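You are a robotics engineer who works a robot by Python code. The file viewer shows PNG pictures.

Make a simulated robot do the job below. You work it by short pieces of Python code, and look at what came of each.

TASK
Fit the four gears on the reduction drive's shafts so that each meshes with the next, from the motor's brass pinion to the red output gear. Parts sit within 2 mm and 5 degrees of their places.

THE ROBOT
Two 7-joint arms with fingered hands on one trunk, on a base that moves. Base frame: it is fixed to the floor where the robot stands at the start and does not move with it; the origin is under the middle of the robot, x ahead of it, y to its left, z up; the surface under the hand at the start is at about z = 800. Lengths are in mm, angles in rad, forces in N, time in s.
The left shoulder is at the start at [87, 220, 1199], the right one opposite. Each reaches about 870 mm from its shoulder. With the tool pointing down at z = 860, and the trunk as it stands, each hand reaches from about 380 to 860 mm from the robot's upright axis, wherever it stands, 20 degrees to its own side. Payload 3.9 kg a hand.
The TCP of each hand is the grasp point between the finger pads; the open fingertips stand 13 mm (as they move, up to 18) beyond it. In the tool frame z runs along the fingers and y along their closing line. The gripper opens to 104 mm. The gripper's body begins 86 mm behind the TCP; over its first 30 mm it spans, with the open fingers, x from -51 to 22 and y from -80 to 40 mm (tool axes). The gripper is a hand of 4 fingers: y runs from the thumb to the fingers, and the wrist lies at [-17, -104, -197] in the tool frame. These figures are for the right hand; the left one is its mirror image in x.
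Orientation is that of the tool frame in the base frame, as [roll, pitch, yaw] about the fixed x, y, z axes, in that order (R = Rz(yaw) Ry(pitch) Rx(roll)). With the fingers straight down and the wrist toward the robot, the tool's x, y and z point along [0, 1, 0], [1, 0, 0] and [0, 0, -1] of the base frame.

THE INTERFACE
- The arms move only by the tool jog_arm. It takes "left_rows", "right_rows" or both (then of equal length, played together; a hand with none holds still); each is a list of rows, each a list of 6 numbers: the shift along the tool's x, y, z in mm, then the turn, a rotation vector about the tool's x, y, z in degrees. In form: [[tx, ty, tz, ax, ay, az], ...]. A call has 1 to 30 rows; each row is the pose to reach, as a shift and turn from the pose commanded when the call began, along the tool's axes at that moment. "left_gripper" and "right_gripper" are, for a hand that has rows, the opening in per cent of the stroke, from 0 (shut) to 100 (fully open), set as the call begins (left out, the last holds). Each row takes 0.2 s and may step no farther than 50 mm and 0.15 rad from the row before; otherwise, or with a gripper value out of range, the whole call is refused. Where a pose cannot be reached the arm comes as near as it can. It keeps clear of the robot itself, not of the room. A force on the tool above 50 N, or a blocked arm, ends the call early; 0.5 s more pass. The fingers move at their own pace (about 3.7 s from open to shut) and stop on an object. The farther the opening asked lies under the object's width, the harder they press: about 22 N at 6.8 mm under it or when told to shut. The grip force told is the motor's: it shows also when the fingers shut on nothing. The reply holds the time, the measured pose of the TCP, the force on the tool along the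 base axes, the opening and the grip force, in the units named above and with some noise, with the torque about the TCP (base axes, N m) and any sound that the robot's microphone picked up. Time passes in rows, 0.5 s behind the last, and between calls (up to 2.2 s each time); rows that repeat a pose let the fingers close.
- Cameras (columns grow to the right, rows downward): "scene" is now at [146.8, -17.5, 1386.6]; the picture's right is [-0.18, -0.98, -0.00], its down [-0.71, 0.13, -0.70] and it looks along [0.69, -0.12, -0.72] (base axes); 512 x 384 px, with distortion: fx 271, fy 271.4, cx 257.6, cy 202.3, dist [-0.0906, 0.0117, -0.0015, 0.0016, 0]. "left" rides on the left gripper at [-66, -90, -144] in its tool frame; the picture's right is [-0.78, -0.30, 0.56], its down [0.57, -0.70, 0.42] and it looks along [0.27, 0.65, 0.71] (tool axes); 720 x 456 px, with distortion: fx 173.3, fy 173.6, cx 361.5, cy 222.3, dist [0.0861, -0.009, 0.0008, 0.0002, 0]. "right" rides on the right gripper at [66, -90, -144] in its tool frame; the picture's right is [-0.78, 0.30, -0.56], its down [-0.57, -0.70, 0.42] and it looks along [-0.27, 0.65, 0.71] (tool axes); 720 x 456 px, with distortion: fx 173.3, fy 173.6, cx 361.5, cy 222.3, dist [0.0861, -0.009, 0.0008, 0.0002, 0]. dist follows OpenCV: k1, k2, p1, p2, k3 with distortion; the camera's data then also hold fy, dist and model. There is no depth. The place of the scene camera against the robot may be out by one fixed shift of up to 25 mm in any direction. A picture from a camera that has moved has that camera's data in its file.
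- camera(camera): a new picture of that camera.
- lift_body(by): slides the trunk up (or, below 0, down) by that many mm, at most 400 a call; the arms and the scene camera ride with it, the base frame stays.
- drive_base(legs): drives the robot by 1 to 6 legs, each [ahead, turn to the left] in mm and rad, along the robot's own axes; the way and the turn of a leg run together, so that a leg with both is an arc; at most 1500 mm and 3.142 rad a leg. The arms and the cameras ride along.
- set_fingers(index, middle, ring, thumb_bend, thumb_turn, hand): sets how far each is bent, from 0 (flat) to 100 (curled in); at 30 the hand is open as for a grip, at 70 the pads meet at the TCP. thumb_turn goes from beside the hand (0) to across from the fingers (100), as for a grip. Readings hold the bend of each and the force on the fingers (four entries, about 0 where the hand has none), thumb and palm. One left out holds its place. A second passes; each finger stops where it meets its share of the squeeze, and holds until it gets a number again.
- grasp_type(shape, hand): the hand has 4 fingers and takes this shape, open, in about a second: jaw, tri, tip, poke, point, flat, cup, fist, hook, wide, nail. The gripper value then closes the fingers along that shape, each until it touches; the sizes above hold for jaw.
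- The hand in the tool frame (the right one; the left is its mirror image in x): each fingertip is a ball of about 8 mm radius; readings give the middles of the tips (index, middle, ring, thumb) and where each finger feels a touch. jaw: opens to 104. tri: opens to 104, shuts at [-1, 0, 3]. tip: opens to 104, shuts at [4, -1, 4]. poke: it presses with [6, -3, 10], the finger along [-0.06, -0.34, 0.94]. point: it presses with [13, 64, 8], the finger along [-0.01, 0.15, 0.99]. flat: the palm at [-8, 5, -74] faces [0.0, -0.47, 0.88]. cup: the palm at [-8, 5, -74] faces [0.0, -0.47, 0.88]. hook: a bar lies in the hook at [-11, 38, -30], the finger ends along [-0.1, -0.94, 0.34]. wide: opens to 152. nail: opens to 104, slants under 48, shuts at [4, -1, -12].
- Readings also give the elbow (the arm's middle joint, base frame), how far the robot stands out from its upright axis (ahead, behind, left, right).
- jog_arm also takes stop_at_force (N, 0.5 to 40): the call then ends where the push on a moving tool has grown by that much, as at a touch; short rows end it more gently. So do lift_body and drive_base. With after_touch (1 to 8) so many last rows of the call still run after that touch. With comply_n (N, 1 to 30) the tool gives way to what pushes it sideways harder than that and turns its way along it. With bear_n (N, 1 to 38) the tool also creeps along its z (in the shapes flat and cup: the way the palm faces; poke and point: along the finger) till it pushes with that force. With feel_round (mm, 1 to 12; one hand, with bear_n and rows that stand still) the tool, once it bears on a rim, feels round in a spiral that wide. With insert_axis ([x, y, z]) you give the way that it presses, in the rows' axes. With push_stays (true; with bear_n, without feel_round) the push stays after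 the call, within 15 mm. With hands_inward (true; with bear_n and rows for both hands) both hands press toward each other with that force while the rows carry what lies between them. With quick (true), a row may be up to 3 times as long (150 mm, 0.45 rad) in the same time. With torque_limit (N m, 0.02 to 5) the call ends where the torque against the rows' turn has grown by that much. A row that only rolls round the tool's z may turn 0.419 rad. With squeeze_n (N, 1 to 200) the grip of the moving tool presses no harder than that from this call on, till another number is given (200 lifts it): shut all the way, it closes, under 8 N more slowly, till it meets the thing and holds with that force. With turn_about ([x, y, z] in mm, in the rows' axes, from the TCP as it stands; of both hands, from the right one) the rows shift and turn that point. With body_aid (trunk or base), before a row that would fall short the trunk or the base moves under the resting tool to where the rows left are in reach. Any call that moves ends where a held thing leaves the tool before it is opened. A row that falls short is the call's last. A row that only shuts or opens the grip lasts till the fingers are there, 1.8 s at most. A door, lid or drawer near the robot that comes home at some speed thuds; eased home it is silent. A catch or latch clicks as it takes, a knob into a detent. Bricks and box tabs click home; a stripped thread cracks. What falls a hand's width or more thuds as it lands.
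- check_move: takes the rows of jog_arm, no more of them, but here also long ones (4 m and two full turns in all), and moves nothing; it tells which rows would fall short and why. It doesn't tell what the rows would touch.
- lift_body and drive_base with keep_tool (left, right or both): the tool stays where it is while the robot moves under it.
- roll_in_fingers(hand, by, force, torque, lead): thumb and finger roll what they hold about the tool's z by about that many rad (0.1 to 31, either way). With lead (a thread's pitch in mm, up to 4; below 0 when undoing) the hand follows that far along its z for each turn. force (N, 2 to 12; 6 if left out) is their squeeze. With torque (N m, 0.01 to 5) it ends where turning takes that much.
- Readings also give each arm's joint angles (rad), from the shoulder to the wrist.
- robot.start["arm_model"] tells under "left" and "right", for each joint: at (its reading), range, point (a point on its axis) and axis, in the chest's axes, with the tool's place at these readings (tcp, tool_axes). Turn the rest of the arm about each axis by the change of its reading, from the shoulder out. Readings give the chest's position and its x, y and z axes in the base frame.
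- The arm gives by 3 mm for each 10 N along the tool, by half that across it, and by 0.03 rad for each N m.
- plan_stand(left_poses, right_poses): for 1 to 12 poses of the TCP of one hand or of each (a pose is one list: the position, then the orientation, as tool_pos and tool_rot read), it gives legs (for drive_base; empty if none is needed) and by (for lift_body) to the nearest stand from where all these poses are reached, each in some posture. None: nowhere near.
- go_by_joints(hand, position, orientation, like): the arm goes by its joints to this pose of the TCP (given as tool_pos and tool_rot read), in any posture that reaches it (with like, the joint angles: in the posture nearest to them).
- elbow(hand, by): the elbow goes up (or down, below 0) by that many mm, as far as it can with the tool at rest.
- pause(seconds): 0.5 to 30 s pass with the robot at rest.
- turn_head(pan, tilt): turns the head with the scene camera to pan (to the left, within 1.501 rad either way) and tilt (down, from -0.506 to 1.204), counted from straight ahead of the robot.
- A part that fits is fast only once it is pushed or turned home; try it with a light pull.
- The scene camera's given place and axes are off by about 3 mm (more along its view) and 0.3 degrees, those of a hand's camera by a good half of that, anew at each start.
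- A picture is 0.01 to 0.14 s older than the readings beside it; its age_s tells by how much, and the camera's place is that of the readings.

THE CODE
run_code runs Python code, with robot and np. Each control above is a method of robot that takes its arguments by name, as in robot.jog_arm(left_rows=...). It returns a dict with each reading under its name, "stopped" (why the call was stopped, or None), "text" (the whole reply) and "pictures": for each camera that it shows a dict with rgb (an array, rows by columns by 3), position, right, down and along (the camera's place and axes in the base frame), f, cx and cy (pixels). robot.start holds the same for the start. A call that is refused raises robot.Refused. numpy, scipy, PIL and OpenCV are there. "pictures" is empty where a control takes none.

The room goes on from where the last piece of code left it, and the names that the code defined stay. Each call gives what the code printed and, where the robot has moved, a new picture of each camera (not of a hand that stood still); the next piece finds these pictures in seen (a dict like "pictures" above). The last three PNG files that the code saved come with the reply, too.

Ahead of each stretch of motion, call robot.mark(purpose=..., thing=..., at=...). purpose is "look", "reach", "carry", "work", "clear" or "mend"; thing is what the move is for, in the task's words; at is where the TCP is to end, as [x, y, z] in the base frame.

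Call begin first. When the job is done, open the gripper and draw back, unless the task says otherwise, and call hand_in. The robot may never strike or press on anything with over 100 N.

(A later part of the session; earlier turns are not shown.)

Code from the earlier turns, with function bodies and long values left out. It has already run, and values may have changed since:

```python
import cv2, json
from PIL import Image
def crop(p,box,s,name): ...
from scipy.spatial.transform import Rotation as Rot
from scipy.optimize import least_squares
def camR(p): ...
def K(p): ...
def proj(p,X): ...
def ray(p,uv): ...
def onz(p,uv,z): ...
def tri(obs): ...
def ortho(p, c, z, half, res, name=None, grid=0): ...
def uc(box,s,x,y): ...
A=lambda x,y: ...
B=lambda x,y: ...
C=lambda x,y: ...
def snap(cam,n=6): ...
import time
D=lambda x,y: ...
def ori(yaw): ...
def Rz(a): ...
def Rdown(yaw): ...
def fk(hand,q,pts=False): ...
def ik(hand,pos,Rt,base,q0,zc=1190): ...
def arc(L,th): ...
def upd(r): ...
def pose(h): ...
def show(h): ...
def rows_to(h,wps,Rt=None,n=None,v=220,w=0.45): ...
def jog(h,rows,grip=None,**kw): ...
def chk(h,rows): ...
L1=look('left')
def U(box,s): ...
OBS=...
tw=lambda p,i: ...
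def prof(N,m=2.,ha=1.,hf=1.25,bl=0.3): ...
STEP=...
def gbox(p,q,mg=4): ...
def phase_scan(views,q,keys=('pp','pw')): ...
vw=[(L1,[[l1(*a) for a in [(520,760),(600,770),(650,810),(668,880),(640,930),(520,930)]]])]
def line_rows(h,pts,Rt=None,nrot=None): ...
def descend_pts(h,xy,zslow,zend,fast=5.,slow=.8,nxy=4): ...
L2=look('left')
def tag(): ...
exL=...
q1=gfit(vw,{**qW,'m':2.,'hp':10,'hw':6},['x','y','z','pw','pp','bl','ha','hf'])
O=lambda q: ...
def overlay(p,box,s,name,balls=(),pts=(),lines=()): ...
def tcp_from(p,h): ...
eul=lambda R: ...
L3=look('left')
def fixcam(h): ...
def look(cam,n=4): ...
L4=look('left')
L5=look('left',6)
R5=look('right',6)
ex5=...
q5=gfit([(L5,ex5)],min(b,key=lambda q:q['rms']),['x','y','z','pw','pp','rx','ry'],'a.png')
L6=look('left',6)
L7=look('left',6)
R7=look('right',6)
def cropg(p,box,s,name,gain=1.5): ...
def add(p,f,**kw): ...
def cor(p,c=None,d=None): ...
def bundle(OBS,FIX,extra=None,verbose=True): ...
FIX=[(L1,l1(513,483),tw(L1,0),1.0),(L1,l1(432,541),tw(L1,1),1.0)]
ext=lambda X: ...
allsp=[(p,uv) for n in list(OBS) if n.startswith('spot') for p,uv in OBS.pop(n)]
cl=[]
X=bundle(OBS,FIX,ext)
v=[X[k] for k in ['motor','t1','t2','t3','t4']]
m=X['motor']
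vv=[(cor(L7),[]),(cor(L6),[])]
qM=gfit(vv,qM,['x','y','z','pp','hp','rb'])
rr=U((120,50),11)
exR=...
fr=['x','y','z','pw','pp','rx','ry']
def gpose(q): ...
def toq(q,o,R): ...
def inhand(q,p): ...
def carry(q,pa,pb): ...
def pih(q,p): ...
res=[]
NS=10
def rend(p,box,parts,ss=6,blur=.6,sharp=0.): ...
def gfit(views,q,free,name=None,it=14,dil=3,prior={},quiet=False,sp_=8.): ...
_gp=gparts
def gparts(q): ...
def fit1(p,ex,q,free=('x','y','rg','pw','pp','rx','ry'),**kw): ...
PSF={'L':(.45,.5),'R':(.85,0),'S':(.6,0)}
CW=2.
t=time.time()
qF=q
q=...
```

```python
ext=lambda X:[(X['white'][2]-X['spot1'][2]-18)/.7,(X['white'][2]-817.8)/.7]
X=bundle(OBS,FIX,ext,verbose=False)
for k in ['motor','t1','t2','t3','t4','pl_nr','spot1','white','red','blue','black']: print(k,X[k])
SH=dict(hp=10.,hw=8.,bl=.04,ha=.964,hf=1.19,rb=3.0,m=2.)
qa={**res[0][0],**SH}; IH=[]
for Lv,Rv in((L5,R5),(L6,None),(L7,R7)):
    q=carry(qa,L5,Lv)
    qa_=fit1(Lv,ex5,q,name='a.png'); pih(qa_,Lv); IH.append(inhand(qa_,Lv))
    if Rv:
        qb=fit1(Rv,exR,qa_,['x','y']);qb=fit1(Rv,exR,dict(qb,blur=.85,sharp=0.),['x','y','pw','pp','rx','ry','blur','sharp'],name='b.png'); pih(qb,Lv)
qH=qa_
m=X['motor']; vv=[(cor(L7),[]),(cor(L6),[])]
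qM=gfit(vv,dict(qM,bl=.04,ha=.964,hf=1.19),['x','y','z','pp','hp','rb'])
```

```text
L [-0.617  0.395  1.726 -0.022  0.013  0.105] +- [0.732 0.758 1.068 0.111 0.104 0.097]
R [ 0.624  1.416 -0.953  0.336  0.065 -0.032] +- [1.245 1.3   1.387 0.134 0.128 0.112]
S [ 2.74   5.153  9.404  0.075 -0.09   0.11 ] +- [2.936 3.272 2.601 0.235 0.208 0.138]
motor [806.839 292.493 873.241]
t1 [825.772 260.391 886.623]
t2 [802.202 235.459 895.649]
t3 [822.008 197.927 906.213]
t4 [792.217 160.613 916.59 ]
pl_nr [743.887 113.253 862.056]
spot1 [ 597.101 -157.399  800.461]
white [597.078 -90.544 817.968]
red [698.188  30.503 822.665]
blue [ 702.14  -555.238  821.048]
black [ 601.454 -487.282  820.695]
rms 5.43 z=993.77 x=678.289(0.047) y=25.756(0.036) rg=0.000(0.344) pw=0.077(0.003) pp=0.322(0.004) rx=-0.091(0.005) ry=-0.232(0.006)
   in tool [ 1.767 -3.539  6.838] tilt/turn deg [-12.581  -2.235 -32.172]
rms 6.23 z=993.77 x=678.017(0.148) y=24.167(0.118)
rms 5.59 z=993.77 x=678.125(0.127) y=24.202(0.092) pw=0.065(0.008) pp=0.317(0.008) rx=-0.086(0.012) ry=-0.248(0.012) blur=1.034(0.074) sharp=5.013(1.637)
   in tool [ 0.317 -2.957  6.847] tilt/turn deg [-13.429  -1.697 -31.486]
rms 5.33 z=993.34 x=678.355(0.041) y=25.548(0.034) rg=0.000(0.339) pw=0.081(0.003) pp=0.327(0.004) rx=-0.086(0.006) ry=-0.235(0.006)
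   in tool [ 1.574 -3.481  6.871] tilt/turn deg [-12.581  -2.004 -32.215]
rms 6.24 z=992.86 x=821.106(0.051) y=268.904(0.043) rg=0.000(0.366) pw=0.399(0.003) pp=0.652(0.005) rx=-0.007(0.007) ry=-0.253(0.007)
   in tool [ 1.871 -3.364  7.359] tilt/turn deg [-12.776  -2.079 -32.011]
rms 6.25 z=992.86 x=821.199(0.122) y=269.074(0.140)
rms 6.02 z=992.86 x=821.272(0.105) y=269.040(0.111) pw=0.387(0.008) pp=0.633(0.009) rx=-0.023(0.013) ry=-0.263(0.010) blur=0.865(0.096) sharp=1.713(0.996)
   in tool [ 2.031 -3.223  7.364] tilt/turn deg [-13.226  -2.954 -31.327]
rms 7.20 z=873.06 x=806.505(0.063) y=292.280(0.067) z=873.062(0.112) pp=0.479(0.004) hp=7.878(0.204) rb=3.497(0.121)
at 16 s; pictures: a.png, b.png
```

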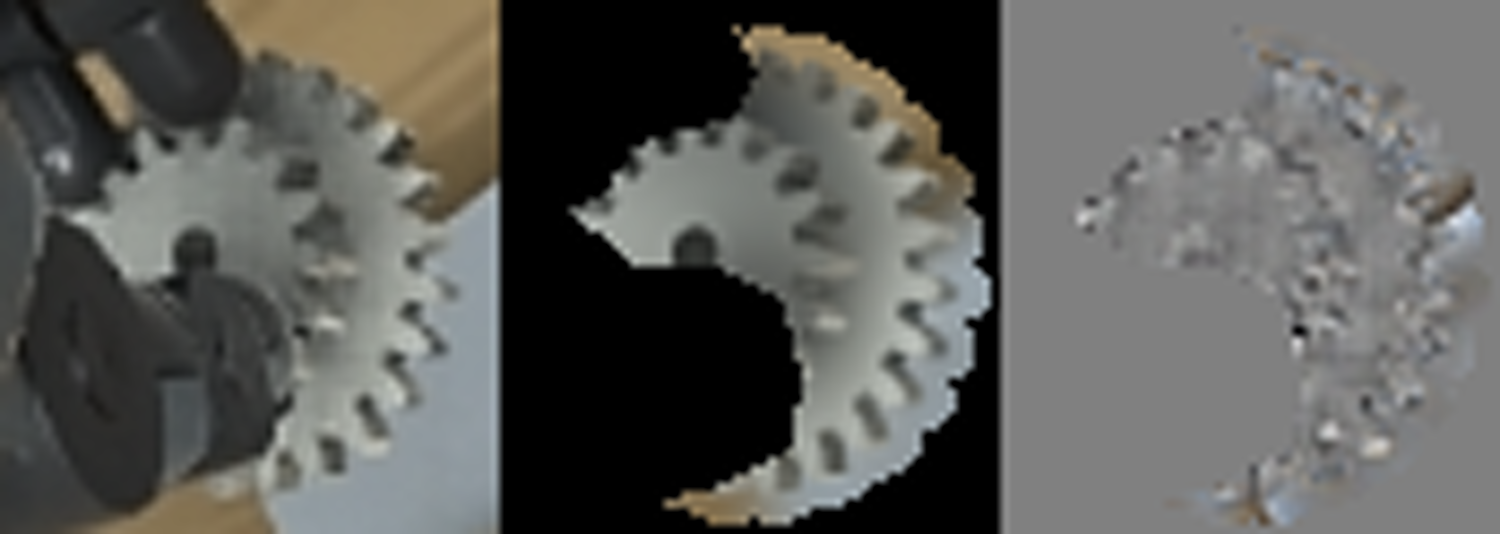

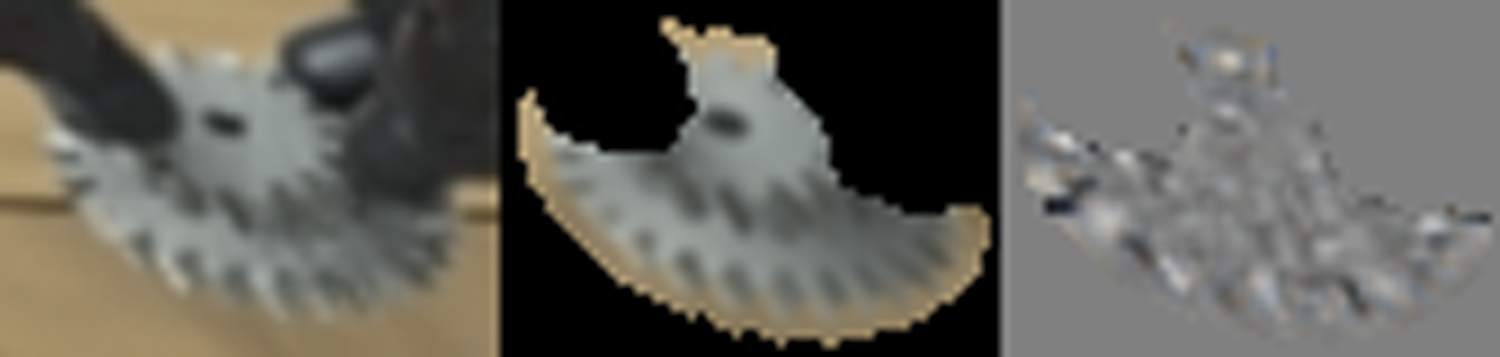

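```python
PSF['R']=(.85,1.5)
def mean_ih(L): return np.mean([a for a,b in L],0),Rot.from_matrix([b for a,b in L]).mean().as_matrix()
ih=mean_ih(IH)
def mesh_phase(cp,n,pp,cw,N,near):
    th=np.arctan2(cw[1]-cp[1],cw[0]-cp[0]); pw=th+np.pi-(np.pi-n*(th-pp))/N; P=2*np.pi/N
    return near+(pw-near+P/2)%P-P/2
def hand_for(ih,top,pw):
    Rt=Rz(pw)@ih[1].T; return np.array(top)-Rt@ih[0],Rt
S1xy=X['t1'][:2]
pw1=mesh_phase(X['motor'],12,qM['pp'],S1xy,25,qH['pw']); print(pw1,qH['pw'])
pt,Rt=hand_for(ih,[*S1xy,887+6+18],pw1); print(pt,eul(Rt))
rows=rows_to('left',[pt],Rt,v=110)
if 'every row' in chk('left',rows):
    r=jog('left',rows); show('left')
L8=look('left',6); R8=look('right',6); S8=look('scene',6)
cropg(L8,(330,190,520,360),7,'a.png')
cropg(R8,(130,110,250,220),10,'b.png')
cropg(S8,(170,160,270,230),12,'c.png')
```

```text
0.4959640715434119 0.39875868611047655
[830.567 258.497 917.143] [-2.922  0.025  1.506]
every row is in reach
left fingertips at the last pose, as now bent (base frame): [[845.0, 250.0, 910.0], [845.0, 269.0, 910.0], [842.0, 290.0, 979.0], [812.0, 261.0, 919.0]]
stopped: None | t 17.3
  tool_pos [832.8, 262.5, 917.2]
  tool_rot [-2.919, 0.026, 1.512]
  wrist_force [0.0, -0.2, -0.5]
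  moment [-0.03, 0.01, 0.01]
  grip_width 19.4
  gripper_force 14.4
  bend [65.0, 65.0, 100.0, 62.0, 100.0]
  finger forces [6.0, 4.9, 0.0, 0.0, 11.7, 0.0]
  fingertips [[-7.8, 16.1, 4.1], [10.9, 15.7, 2.7], [29.5, -4.3, -65.1], [1.6, -18.6, 1.9]]
  joint angles [1.168, 0.473, -1.026, 1.244, 1.012, -1.236, 0.565]
  left_touch [[-5.8, 10.3, 4.9], [6.9, 11.3, 6.4], None, [4.1, -18.9, 11.4]]
  left joints allow a turn about the tool's z of [0.873, -1.222]
  chest [185.0, 30.9, 1190.0]
at 17 s; pictures: scene, left, a.png, b.png, c.png
```

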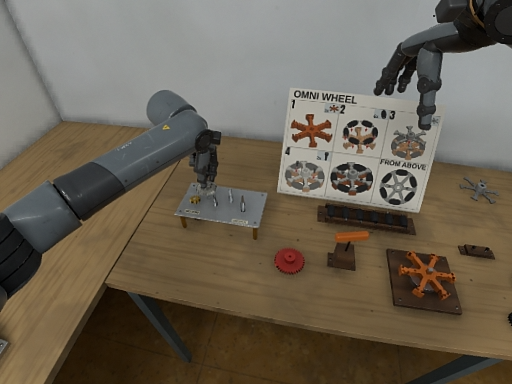

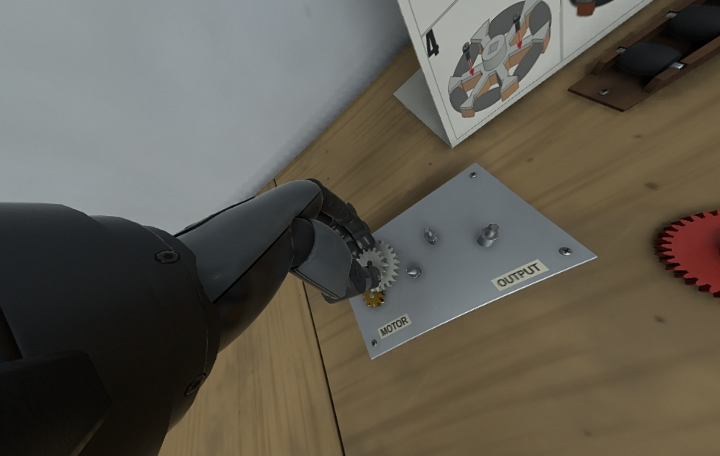

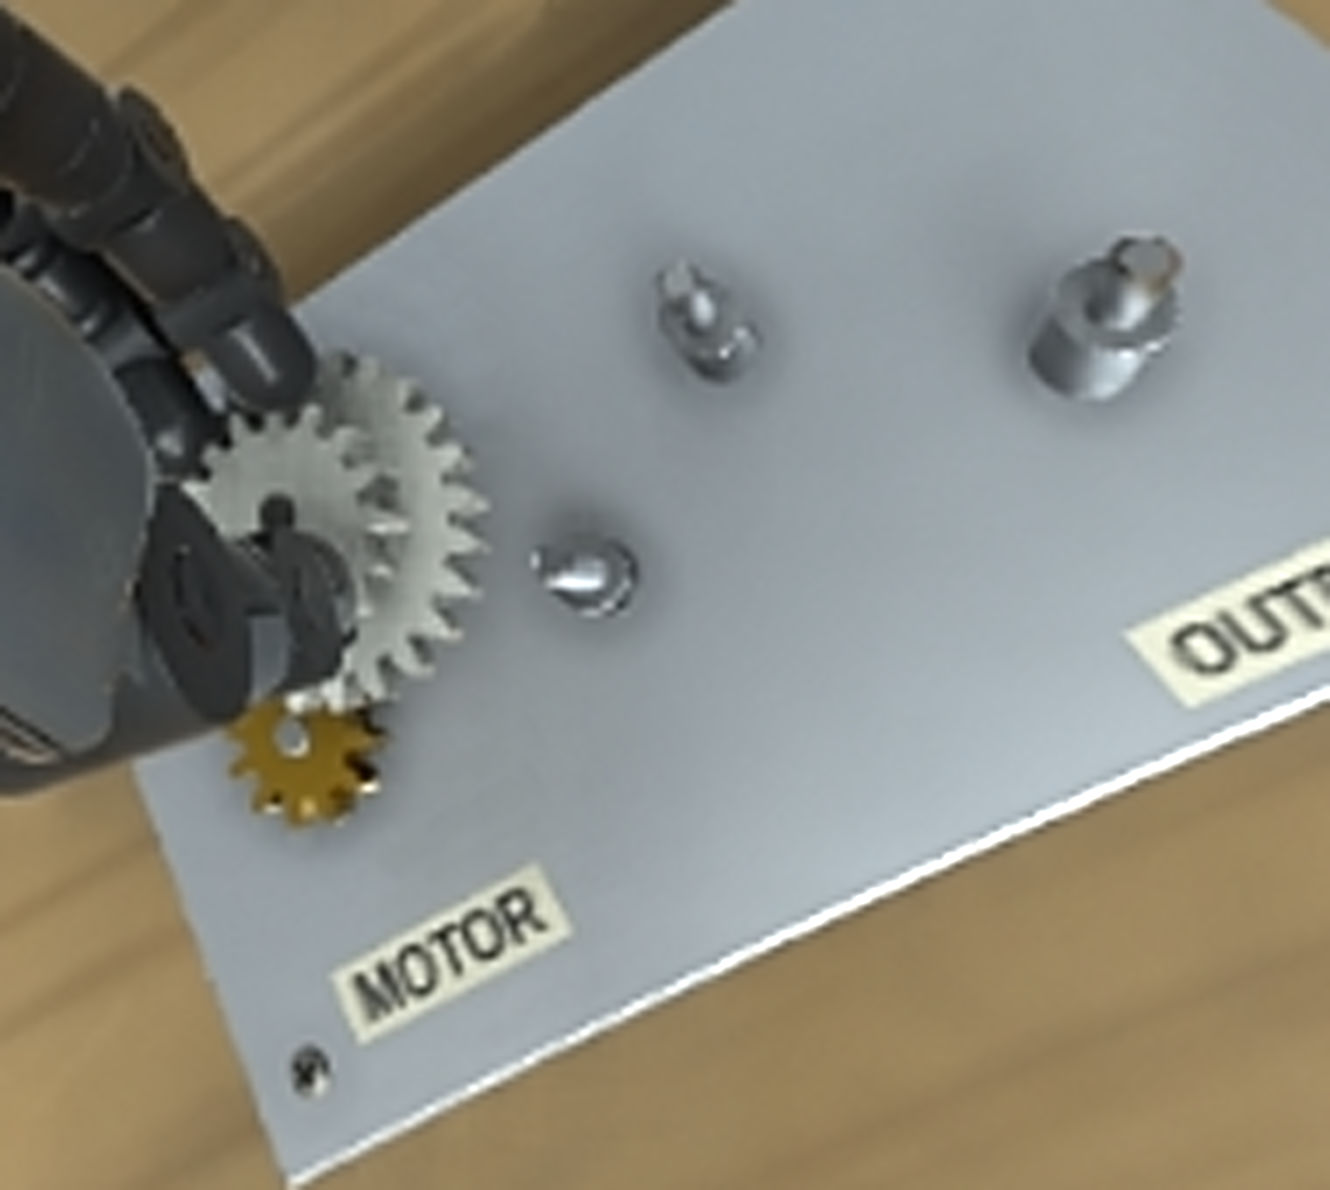

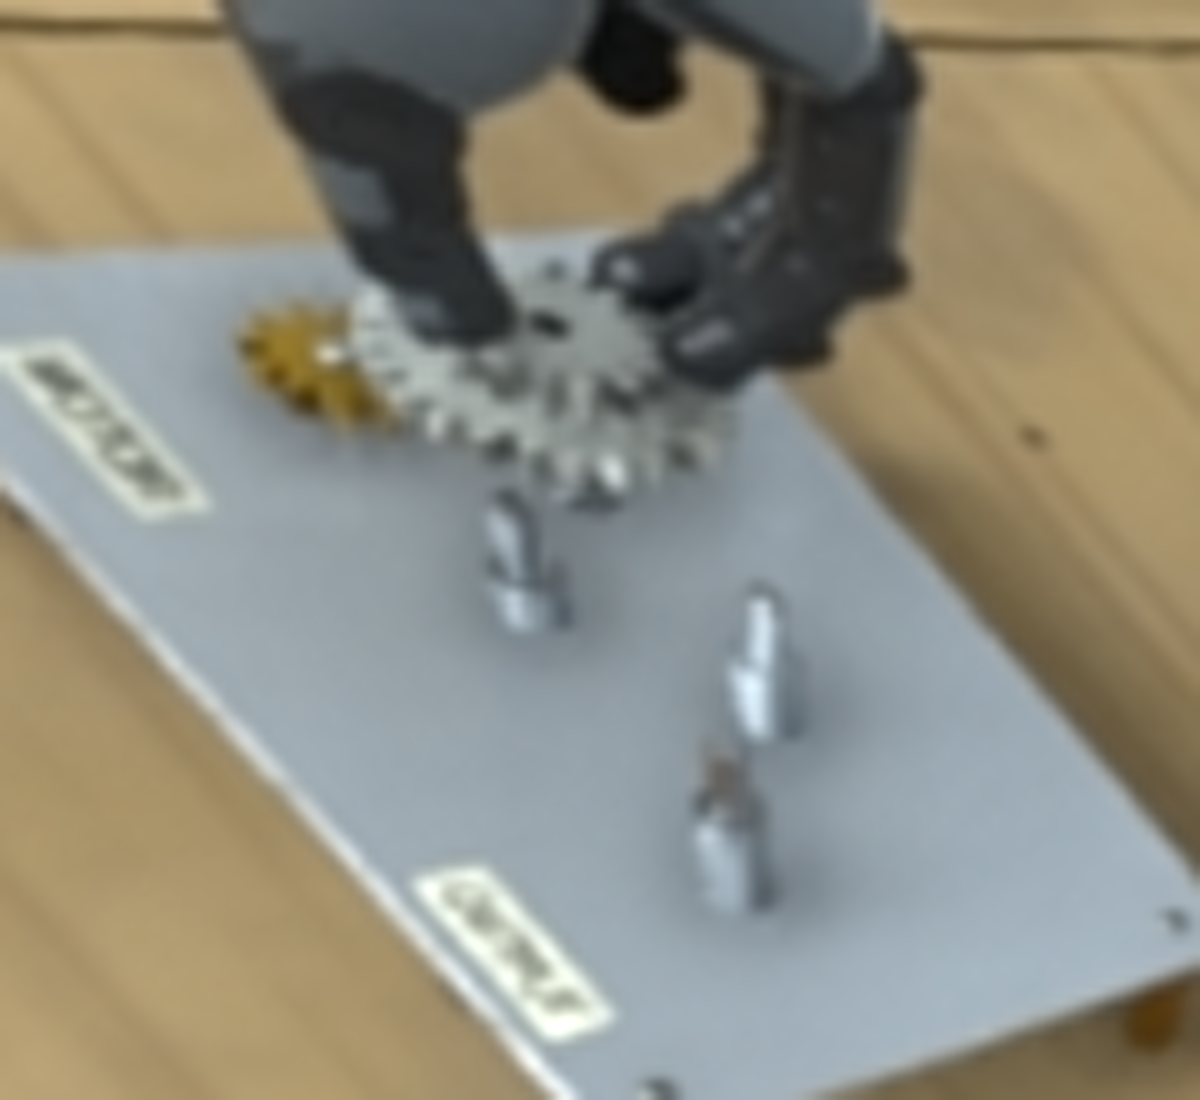

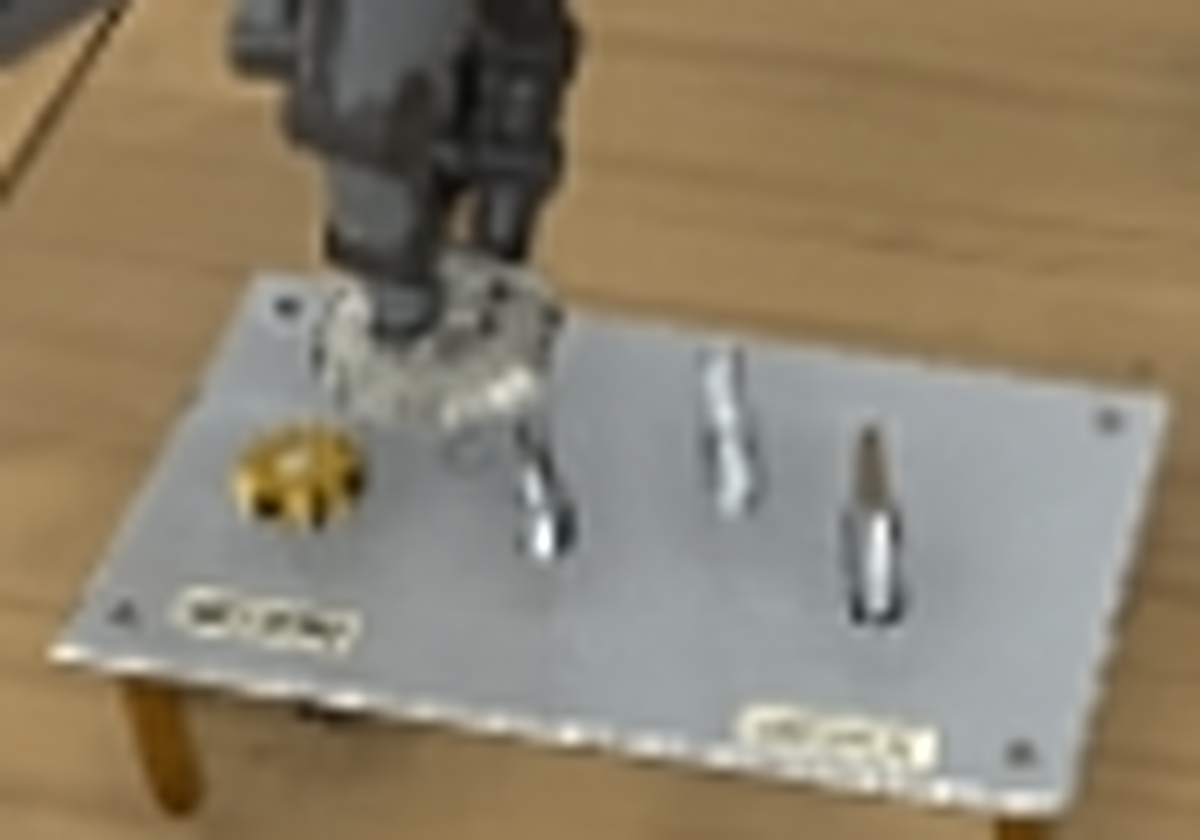

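```python
def orthof(p,c,half,res):
    hx,hy=(half,half) if np.isscalar(half) else half
    xs=c[0]+hx-np.arange(int(round(2*hx/res))+1)*res; ys=c[1]+hy-np.arange(int(round(2*hy/res))+1)*res
    G=np.stack([*np.meshgrid(xs,ys,indexing='ij'),np.full((len(xs),len(ys)),c[2])],-1)
    m=proj(p,G).astype(np.float32); H,W=p['f32'].shape[:2]
    cc=(G.reshape(-1,3)-p['position'])@camR(p).T
    if m.min()<1 or m[...,0].max()>W-2 or m[...,1].max()>H-2 or (cc[:,2]/np.linalg.norm(cc,axis=1)).min()<.38: return None
    return cv2.remap(p['f32'],m[...,0],m[...,1],cv2.INTER_CUBIC)
def match(ref,p,c,half=7,srch=3,res=.1,sig=.6):
    a=orthof(cor(ref),c,half,res); b=orthof(cor(p),c,np.array(half)+srch if not np.isscalar(half) else half+srch,res)
    if a is None or b is None: return None,0,None
    a=cv2.GaussianBlur(a,(0,0),sig/res); b=cv2.GaussianBlur(b,(0,0),sig/res)
    M=cv2.matchTemplate(b,a,cv2.TM_CCOEFF_NORMED); _,s,_,(j,i)=cv2.minMaxLoc(M)
    d=np.array([srch-i*res,srch-j*res,0]); 
    if np.abs(d).max()>srch-res: s=0
    return proj(cor(p),np.array(c)+d),s,d
def auto(ref,p,names,thr=.9,verbose=True,**kw):
    out={}
    for n in names:
        o=[uv for pp,uv in OBS[n] if pp is ref]
        if not o: continue
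        c=onz(cor(ref),o[0],X[n][2]); uv,s,d=match(ref,p,c,**kw)
        if verbose and d is not None: print(' ',n,round(s,3),d[:2],end=';')
        if s>thr: out[n]=uv
    if verbose: print()
    return out
def addauto(ref,p,names,**kw):
    for n,uv in auto(ref,p,names,**kw).items(): OBS[n]=[(a,b) for a,b in OBS[n] if a is not p]+[(p,uv)]
PL=[n for n in X if n[:3] in('pl_','ps_','spo')]
addauto(L7,L8,PL); addauto(L7,L6,PL,sig=1.); addauto(L7,R8,PL,sig=1.); addauto(L7,R7,PL,sig=1.)
a8=U((330,190),7); r8=U((130,110),10)
add(L8,a8,t3=(678,278),t4=(1146,262),motor=(291,737))
add(R8,r8,t2=(508,512),t3=(762,598),t4=(720,755))
X=bundle(OBS,FIX,ext)
v=[X[k] for k in ['motor','t1','t2','t3','t4']]; print([np.linalg.norm((v[i+1]-v[i])[:2]) for i in range(4)])
q8=fit1(L8,ex5,carry(qH,L7,L8),name='a.png'); pih(q8,L8)
exR8=[[r8(*a) for a in [(300,200),(390,290),(420,340),(490,350),(520,325),(480,200)]],[r8(*a) for a in [(580,230),(595,290),(660,320),(665,365),(720,395),(800,380),(800,200)]],[r8(*a) for a in [(200,280),(345,290),(350,360),(400,430),(380,470),(200,470)]]]
qb=fit1(R8,exR8,q8,['x','y','pw','pp','rx','ry'],name='b.png')
print(tri([(cor(L8),proj(cor(L8),O(q8))),(cor(R8),proj(cor(R8),O(qb)))]))
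```

```text
ps_nl 0.978 [1.1 1.7];  ps_fr 0.965 [1.5 1.3];  ps_nr 0.981 [1.2 1.3];  pl_fr 0.985 [1.6 1.4];  pl_nr 0.975 [1.5 1.1];  pl_nl 0.972 [1.2 1.7];  pl_o1 0.914 [1.3 1.5];  pl_o2 0.992 [1.2 1.2];  pl_o3 0.972 [1.4 1.2];  pl_o4 0.929 [1.4 1.5];  pl_m1 0.98 [1.2 1.9];  pl_m2 0.948 [1.2 1.6];  pl_m3 0.93 [1.1 1.6];  pl_m4 0.939 [1.1 1.9];  spot2 0.996 [1.3 1. ];  spot5 0.992 [1.7 1.5];
  ps_nl 0.915 [-0.2 -0.2];  ps_fr 0.311 [1.8 1.7];  ps_nr 0.904 [0.1 0.4];  pl_fr 0 [-1.9 -3. ];  pl_nr 0.901 [-0.1 -1.1];  pl_nl 0.928 [-0.4 -0.4];  pl_o1 0.945 [0.6 0.2];  pl_o2 0.984 [0.6 0. ];  pl_o3 0.92 [-0.3 -0.1];  pl_o4 0.943 [-0.2  0.1];  pl_m1 0.896 [-0.1  0. ];  pl_m2 0.944 [0.4 0.1];  pl_m3 0.929 [ 0.4 -0.1];  pl_m4 0.928 [ 0.  -0.2];  spot2 0.727 [-2.4  0.6];  spot5 0 [ 3. -3.];
  ps_nl 0.947 [ 0.1 -0.3];  ps_fr 0.949 [-1.1  0.8];  ps_nr 0.911 [-0.1  0.8];  pl_fr 0.944 [-1.1 -0.6];  pl_nr 0.843 [-1.1  0.1];  pl_nl 0.932 [ 0.4 -0.1];  pl_o1 0.883 [-0.5  0.4];  pl_o2 0.885 [-0.4  1.2];  pl_o3 0.922 [-0.7  0.9];  pl_o4 0.904 [-0.6  0.1];  pl_m1 0.893 [ 0.  -0.1];  pl_m2 0.918 [0.  0.1];  pl_m3 0.887 [-0.4 -0.1];  pl_m4 0.935 [-0.3 -0.4];  spot2 0.988 [-0.7  1.2];  spot5 0.932 [-2.   0.9];
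  ps_nl 0.953 [0.6 0.1];  ps_fr 0.955 [-0.1  0.9];  ps_nr 0.942 [0.4 0.5];  pl_fr 0.945 [ 0.1 -1.1];  pl_nr 0.848 [-0.2  0.5];  pl_nl 0.928 [0.9 0.1];  pl_o1 0.89 [0.3 0.5];  pl_o2 0.899 [0.2 1.1];  pl_o3 0.943 [0.  0.7];  pl_o4 0.917 [0.1 0.3];  pl_m1 0.894 [0.6 0. ];  pl_m2 0.913 [0.6 0.6];  pl_m3 0.896 [0.3 0.3];  pl_m4 0.943 [ 0.4 -0.2];  spot2 0.988 [0.  0.7];  spot5 0.935 [-0.7  0.5];
L [-0.493  0.866  2.109 -0.069  0.029  0.106] +- [0.714 0.739 0.96  0.099 0.097 0.093]
R [ 2.16   0.846 -1.742  0.323  0.087  0.054] +- [1.245 1.2   1.335 0.122 0.122 0.101]
S [ 2.867  5.384  8.999  0.071 -0.063  0.11 ] +- [2.909 3.261 2.558 0.234 0.205 0.135]
  view L [ 411.   -0. 1228.] [ 0.01  -0.062  0.014  0.     0.004  0.042]
  view L [ 488. -110. 1017.] [-0.229 -0.024  0.021  0.002  0.036 -0.031]
  view R [ 423. -260. 1324.] [-0.1    0.118 -0.086  0.049  0.039  0.01 ]
  view S [ 147.  -18. 1387.] [-0.024 -0.031 -0.012 -0.017  0.026 -0.006]
  view R [ 422. -260. 1324.] [ 0.042  0.099 -0.066  0.04   0.071 -0.052]
  view L [ 567.    8. 1142.] [-0.087 -0.01   0.003  0.012  0.005  0.005]
  view S [ 147.  -17. 1387.] [ 0.031  0.044  0.033  0.025 -0.033  0.018]
  view L [ 721.  217. 1142.] [-0.418  0.228  0.179 -0.007  0.035  0.042]
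  view L [ 774.  205. 1080.] [ 0.932  0.026 -0.052 -0.02  -0.08  -0.022]
  view R [ 669.  -83. 1324.] [ 0.353 -0.076 -0.126 -0.057 -0.038  0.029]
  view R [ 669.  -84. 1326.] [-0.147 -0.083  0.169  0.032 -0.048  0.026]
white [597.206 -90.36  817.785] [1.  0.9 0.6] [0.22, 0.16, 0.16, 0.11]
red [698.787  30.866 821.898] [1.1 0.9 1.3] [0.04, 0.07, 0.05, 0.13, 0.12]
bscrew [ 624.748 -218.339  812.964] [1.3 1.1 1.5] [0.14, 0.12, 0.08, 0.16]
bscrew2 [ 750.754 -224.903  812.955] [3.5 2.  3.2] [0.07, 0.07]
ps_nl [766.348 320.689 861.869] [1.  1.  0.9] [0.28, 0.46, 0.17, 0.11, 0.24, 0.13, 0.16]
ps_fl [866.718 316.288 861.877] [1.2 1.1 0.9] [0.09, 0.04, 0.19, 0.11]
ps_fr [856.714 119.855 861.892] [1.1 0.9 0.9] [0.12, 0.1, 0.08, 0.13, 0.2, 0.19]
ps_nr [756.15  124.725 861.866] [0.9 0.8 0.9] [0.06, 0.48, 0.13, 0.17, 0.21, 0.29, 0.17]
motor [807.25  293.386 872.708] [1.  1.  1.1] [0.16, 0.29, 0.21, 0.14, 0.44, 0.26]
t1 [826.297 261.173 886.113] [1.1 1.  1.1] [0.16, 0.25, 0.05, 0.07, 0.54]
t2 [802.608 236.138 894.945] [1.  0.9 1.1] [0.3, 0.68, 0.68, 0.2, 1.51, 0.6]
t3 [822.538 198.414 905.856] [1.  0.8 0.9] [0.47, 0.47, 0.43, 0.34, 0.27, 0.25, 0.24]
t4 [792.765 161.222 915.898] [0.9 0.8 0.9] [0.16, 0.43, 0.14, 0.58, 0.24, 0.07, 0.39]
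pl_fr [867.482 107.419 861.135] [1.1 0.9 0.9] [0.13, 0.2, 0.16, 0.44]
pl_nr [744.488 113.838 861.114] [0.9 0.8 0.9] [0.32, 0.53, 0.19, 0.42]
pl_nl [755.567 332.616 861.151] [1.  1.  0.9] [0.15, 0.05, 0.27, 0.28, 0.24]
pl_o1 [762.197 183.389 861.165] [0.9 0.8 0.9] [0.14, 0.08, 0.33]
pl_o2 [760.237 141.839 861.169] [1.  0.8 0.9] [0.09, 0.12, 0.37]
pl_o3 [750.083 143.096 861.173] [0.9 0.8 0.9] [0.1, 0.3, 0.05, 0.37, 0.25]
pl_o4 [751.896 183.53  861.154] [0.9 0.8 0.9] [0.18, 0.2, 0.09, 0.08, 0.09]
pl_m1 [776.088 311.237 861.172] [1.  1.  0.9] [0.3, 0.68, 0.19]
pl_m2 [773.952 270.672 861.171] [1.  0.9 0.9] [0.12, 0.11, 0.21, 0.18, 0.3]
pl_m3 [763.706 270.855 861.162] [1.  0.9 0.9] [0.05, 0.13, 0.27]
pl_m4 [765.498 311.189 861.157] [1.  0.9 0.9] [0.03, 0.16, 0.11, 0.04, 0.05]
pl_fl [878.221 326.796 861.152] [1.3 1.2 0.9] [0.33, 0.31]
blue [ 702.966 -555.841  820.199] [2.1 4.  2.6] [0.02, 0.04]
black [ 602.083 -487.81   819.742] [1.6 3.  2.2] [0.06, 0.13]
spot1 [ 597.335 -157.246  800.152] [1.1 0.9 0.8] [0.15, 0.16, 0.17, 0.1]
spot2 [766.819  12.803 800.157] [1.  0.9 0.8] [0.2, 0.17, 0.26, 0.27, 0.14, 0.1, 0.1]
spot3 [683.074 100.355 800.158] [1.1 1.  0.8] [0.03, 0.02]
spot5 [940.507 120.918 800.163] [1.3 1.  0.8] [0.08, 0.13, 0.24, 0.08]
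spot6 [950.353 301.305 800.16 ] [1.4 1.3 0.8] [0.26, 0.03, 0.21]
fix [array([ 0.202, -0.798]), array([-0.391,  0.392])]
[np.float64(37.42206434528807), np.float64(34.467002971623096), np.float64(42.66491257831848), np.float64(47.642125366747024)]
rms 5.62 z=910.26 x=827.374(0.036) y=263.641(0.037) rg=0.000(0.314) pw=0.501(0.002) pp=0.753(0.003) rx=0.003(0.006) ry=0.007(0.006)
   in tool [ 1.001 -3.821  7.96 ] tilt/turn deg [-12.488  -1.861 -32.144]
rms 6.30 z=910.26 x=827.278(0.164) y=263.536(0.139) pw=0.509(0.010) pp=0.778(0.015) rx=0.020(0.021) ry=0.031(0.017)
(array([827.399, 263.714, 910.048]), [array([0.018, 0.035]), array([ 0.025, -0.004])])
at 17 s; pictures: a.png, b.png
```

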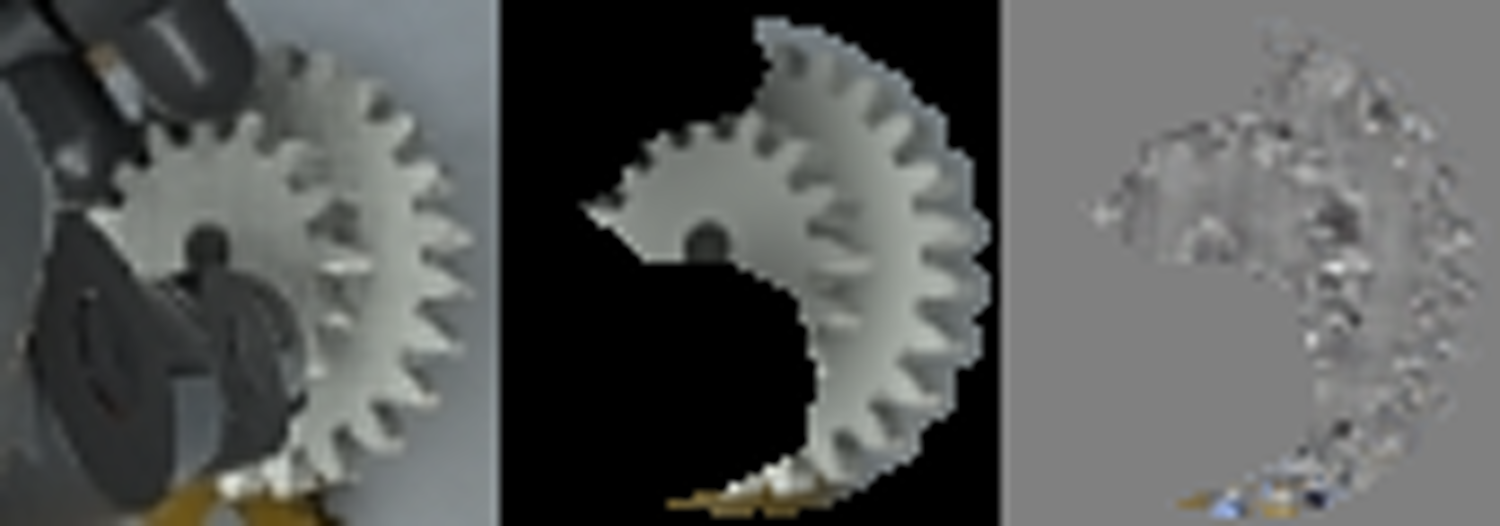

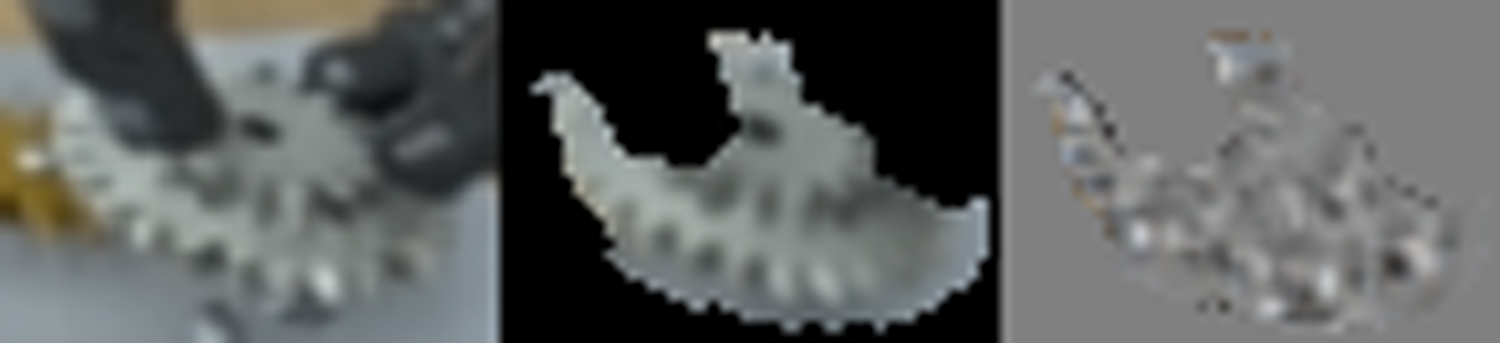

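```python
def rel_rows(h,ds,rots=None):
    _,R=pose(h)
    return [[float(x) for x in np.r_[R.T@np.array(d,float),np.degrees(R.T@np.array(rots[i] if rots is not None else [0,0,0.]))]] for i,d in enumerate(ds)]
def register(p,ref,names=None,sg=(1.,.15),thr=.9,**kw):
    p['d']=np.array(ref.get('d',np.zeros(6))) if ref['cam']==p['cam'] else np.zeros(6)
    o=auto(ref,p,names or PL,verbose=False,thr=thr,**kw)
    Xs=np.array([onz(cor(ref),[uv for pp,uv in OBS[n] if pp is ref][0],X[n][2]) for n in o]); uv=np.array(list(o.values()))
    s=least_squares(lambda d:np.r_[((proj(cor(p,None,d),Xs)-uv)/.2).ravel(),d/([sg[0]]*3+[sg[1]]*3)],p['d'],loss='soft_l1',f_scale=2)
    p['d']=s.x; print('reg',p['cam'],len(o),'pts',s.x,'rms px %.2f'%(np.sqrt(np.mean(s.fun[:-6]**2))*.2))
d=np.array([-.95,-2.5,-4.])
r=jog('left',rel_rows('left',[d*[.5,.5,.3],d*[.9,.9,.7],d],[[0,-.002,-.002],[0,-.004,-.004],[0,-.005,-.005]])); show('left')
L9=look('left',6); R9=look('right',6); register(L9,L8); register(R9,R8)
q9=fit1(L9,ex5,carry(q8,L8,L9)); pih(q9,L9)
dv=proj(cor(R9),O(q9))-proj(cor(R8),O(q8))
qb=fit1(R9,[np.array(exR8[0])+dv,np.array(exR8[1])+dv,exR8[2]],q9,['x','y'])
```

```text
stopped: None | t 18.2
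  tool_pos [828.8, 257.9, 912.4]
  tool_rot [-2.928, 0.021, 1.504]
  wrist_force [-0.1, 0.6, -0.1]
  moment [0.04, 0.0, 0.01]
  grip_width 19.4
  gripper_force 14.0
  bend [65.0, 65.0, 100.0, 62.0, 100.0]
  finger forces [6.0, 4.9, 0.1, 0.0, 11.7, 0.0]
  fingertips [[-7.8, 16.1, 4.1], [10.9, 15.7, 2.7], [29.5, -4.3, -65.1], [1.6, -18.6, 1.9]]
  joint angles [1.157, 0.476, -1.03, 1.262, 0.998, -1.225, 0.571]
  left_touch [[-5.2, 10.9, 4.6], [7.1, 11.3, 7.1], None, [3.6, -20.1, 11.8]]
  left joints allow a turn about the tool's z of [0.873, -1.222]
  chest [185.1, 30.8, 1190.0]
reg L 13 pts [-2.118 -0.825  0.289 -0.184 -0.141  0.043] rms px 0.08
reg R 11 pts [ 0.246 -0.098 -0.109 -0.049 -0.017  0.013] rms px 0.05
rms 8.69 z=902.93 x=827.300(0.067) y=261.047(0.075) rg=0.000(0.590) pw=0.491(0.003) pp=0.704(0.007) rx=-0.069(0.009) ry=0.159(0.008)
   in tool [3.238 0.326 9.555] tilt/turn deg [ -2.414  -4.186 -31.683]
rms 6.93 z=902.93 x=827.242(0.171) y=261.230(0.163)
at 18 s; pictures: scene, left
```

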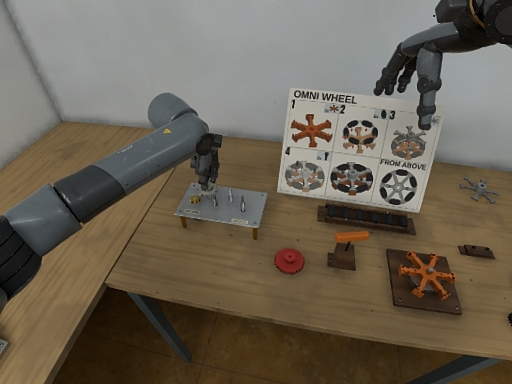

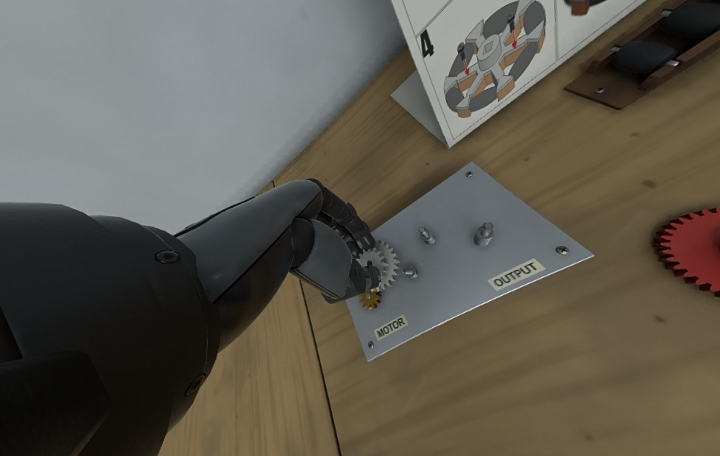

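```python
def truetool(p):
    a=cor(p,None,np.zeros(6)); b=cor(p); M=camR(b).T@camR(a)
    return b['position']+M@(p['tcp']-a['position']),M@p['Rt']
def inhand(q,p):
    o,R=gpose(q); t,Rt=truetool(p); return Rt.T@(o-t),Rt.T@R
def carry(q,pa,pb):
    o,R=inhand(q,pa); t,Rt=truetool(pb); return toq(q,t+Rt@o,Rt@R)
q9=fit1(L9,ex5,carry(q8,L8,L9),name='a.png'); pih(q8,L8); pih(q9,L9)
dv=proj(cor(R9),O(q9))-proj(cor(R8),O(q8))
qb=fit1(R9,[np.array(exR8[0])+dv,np.array(exR8[1])+dv,exR8[2]],q9,['x','y'])
for p in (L1,L2,L3,L4,L5,L6,L7,L8,L9): print(p['tcp'],truetool(p)[0]-p['tcp'],p['raw'][0]-p['position'],p['age_s'])
```

```text
rms 5.03 z=906.63 x=825.983(0.032) y=260.544(0.035) rg=0.000(0.294) pw=0.494(0.002) pp=0.742(0.003) rx=0.004(0.006) ry=-0.003(0.005)
   in tool [ 1.938 -3.466  7.359] tilt/turn deg [-12.538  -1.818 -32.199]
   in tool [ 1.995 -3.443  7.45 ] tilt/turn deg [-12.481  -1.869 -32.246]
rms 5.58 z=906.63 x=825.931(0.120) y=260.447(0.132)
[596.2 -90.  871.3] [0.237 0.192 0.188] [-0.169 -0.364  1.452] 0.031
[592.8 -91.8 820.4] [ 0. -0.  0.] [ 0.746 -0.202  0.832] 0.048
[592.5 -92.3 820.4] [0. 0. 0.] [ 0.776  0.835 -1.178] 0.042
[595.2 -91.3 820.7] [0. 0. 0.] [-1.426  0.248 -0.466] 0.028
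[ 680.4   22.6 1000.7] [0. 0. 0.] [-0.453 -1.619 -0.462] 0.019
[ 680.5   22.6 1000.3] [0.049 0.077 0.048] [-0.193 -1.373 -0.209] 0.027
[ 823.9  266.5 1000.3] [0.212 0.526 0.067] [-1.697 -1.807  0.863] 0.022
[832.8 262.5 917.2] [-0.531 -0.918 -0.485] [-3.772 -2.5   -1.124] 0.049
[828.8 257.9 912.4] [1.981 0.478 0.832] [ 0.08  -0.449  1.986] 0.048
at 18 s; pictures: a.png
```

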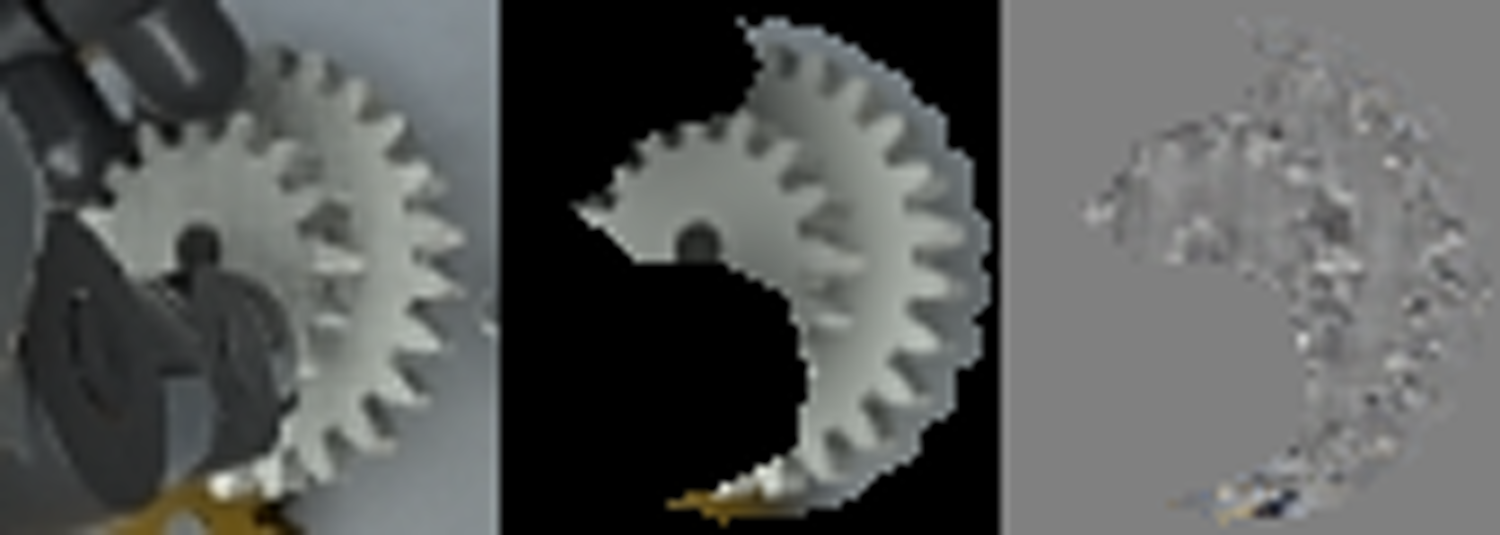

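```python
zs=np.r_[np.arange(1,9)*.7,5.6+np.arange(1,20)*1.15]
ds=[[.25*min(1,(i+1)/2),.45*min(1,(i+1)/2),-z] for i,z in enumerate(zs)]
r=jog('left',rel_rows('left',ds),stop_at_force=3.); show('left')
L10=look('left',6); R10=look('right',6); register(L10,L8,srch=4); register(R10,R8)
q10=fit1(L10,ex5,carry(q9,L9,L10),name='c.png'); pih(q10,L10)
cropg(L10,(330,210,450,340),9,'a.png')
cropg(R10,(130,110,250,220),10,'b.png')
```

```text
stopped: stopped in row 6 (left hand): the force on the tool changed by as much as was asked; the commanded pose now lies on the row's line, as far along as the tool got | t 19.9
  tool_pos [829.8, 257.5, 910.6]
  tool_rot [-2.928, 0.021, 1.504]
  wrist_force [0.7, -0.1, 0.6]
  moment [0.03, -0.01, -0.02]
  grip_width 19.4
  gripper_force 13.4
  bend [65.0, 65.0, 100.0, 62.0, 100.0]
  finger forces [6.3, 5.1, 0.0, 0.1, 12.2, 0.0]
  fingertips [[-8.1, 14.8, 3.1], [10.9, 15.7, 2.7], [29.5, -4.3, -65.1], [1.6, -18.6, 1.9]]
  joint angles [1.157, 0.469, -1.031, 1.253, 0.998, -1.222, 0.567]
  left_touch [[-5.8, 11.0, 5.1], [6.8, 11.6, 8.9], None, [4.2, -19.9, 11.7]]
  left joints allow a turn about the tool's z of [0.873, -1.222]
  stopped in row 6 (left hand) the force on the tool changed by as much as was asked; the commanded pose now lies on the row's line, as far along as the tool got
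  chest [184.9, 30.8, 1190.0]
reg L 16 pts [-2.101 -0.985  0.19  -0.135 -0.193  0.032] rms px 0.09
reg R 11 pts [-0.038 -0.212 -0.205 -0.038 -0.048  0.004] rms px 0.11
rms 4.89 z=905.23 x=826.535(0.033) y=259.969(0.032) rg=0.000(0.274) pw=0.492(0.002) pp=0.738(0.003) rx=0.017(0.005) ry=-0.008(0.005)
   in tool [ 1.955 -3.815  7.16 ] tilt/turn deg [-12.958  -1.197 -32.217]
at 20 s; pictures: scene, c.png, a.png, b.png
```

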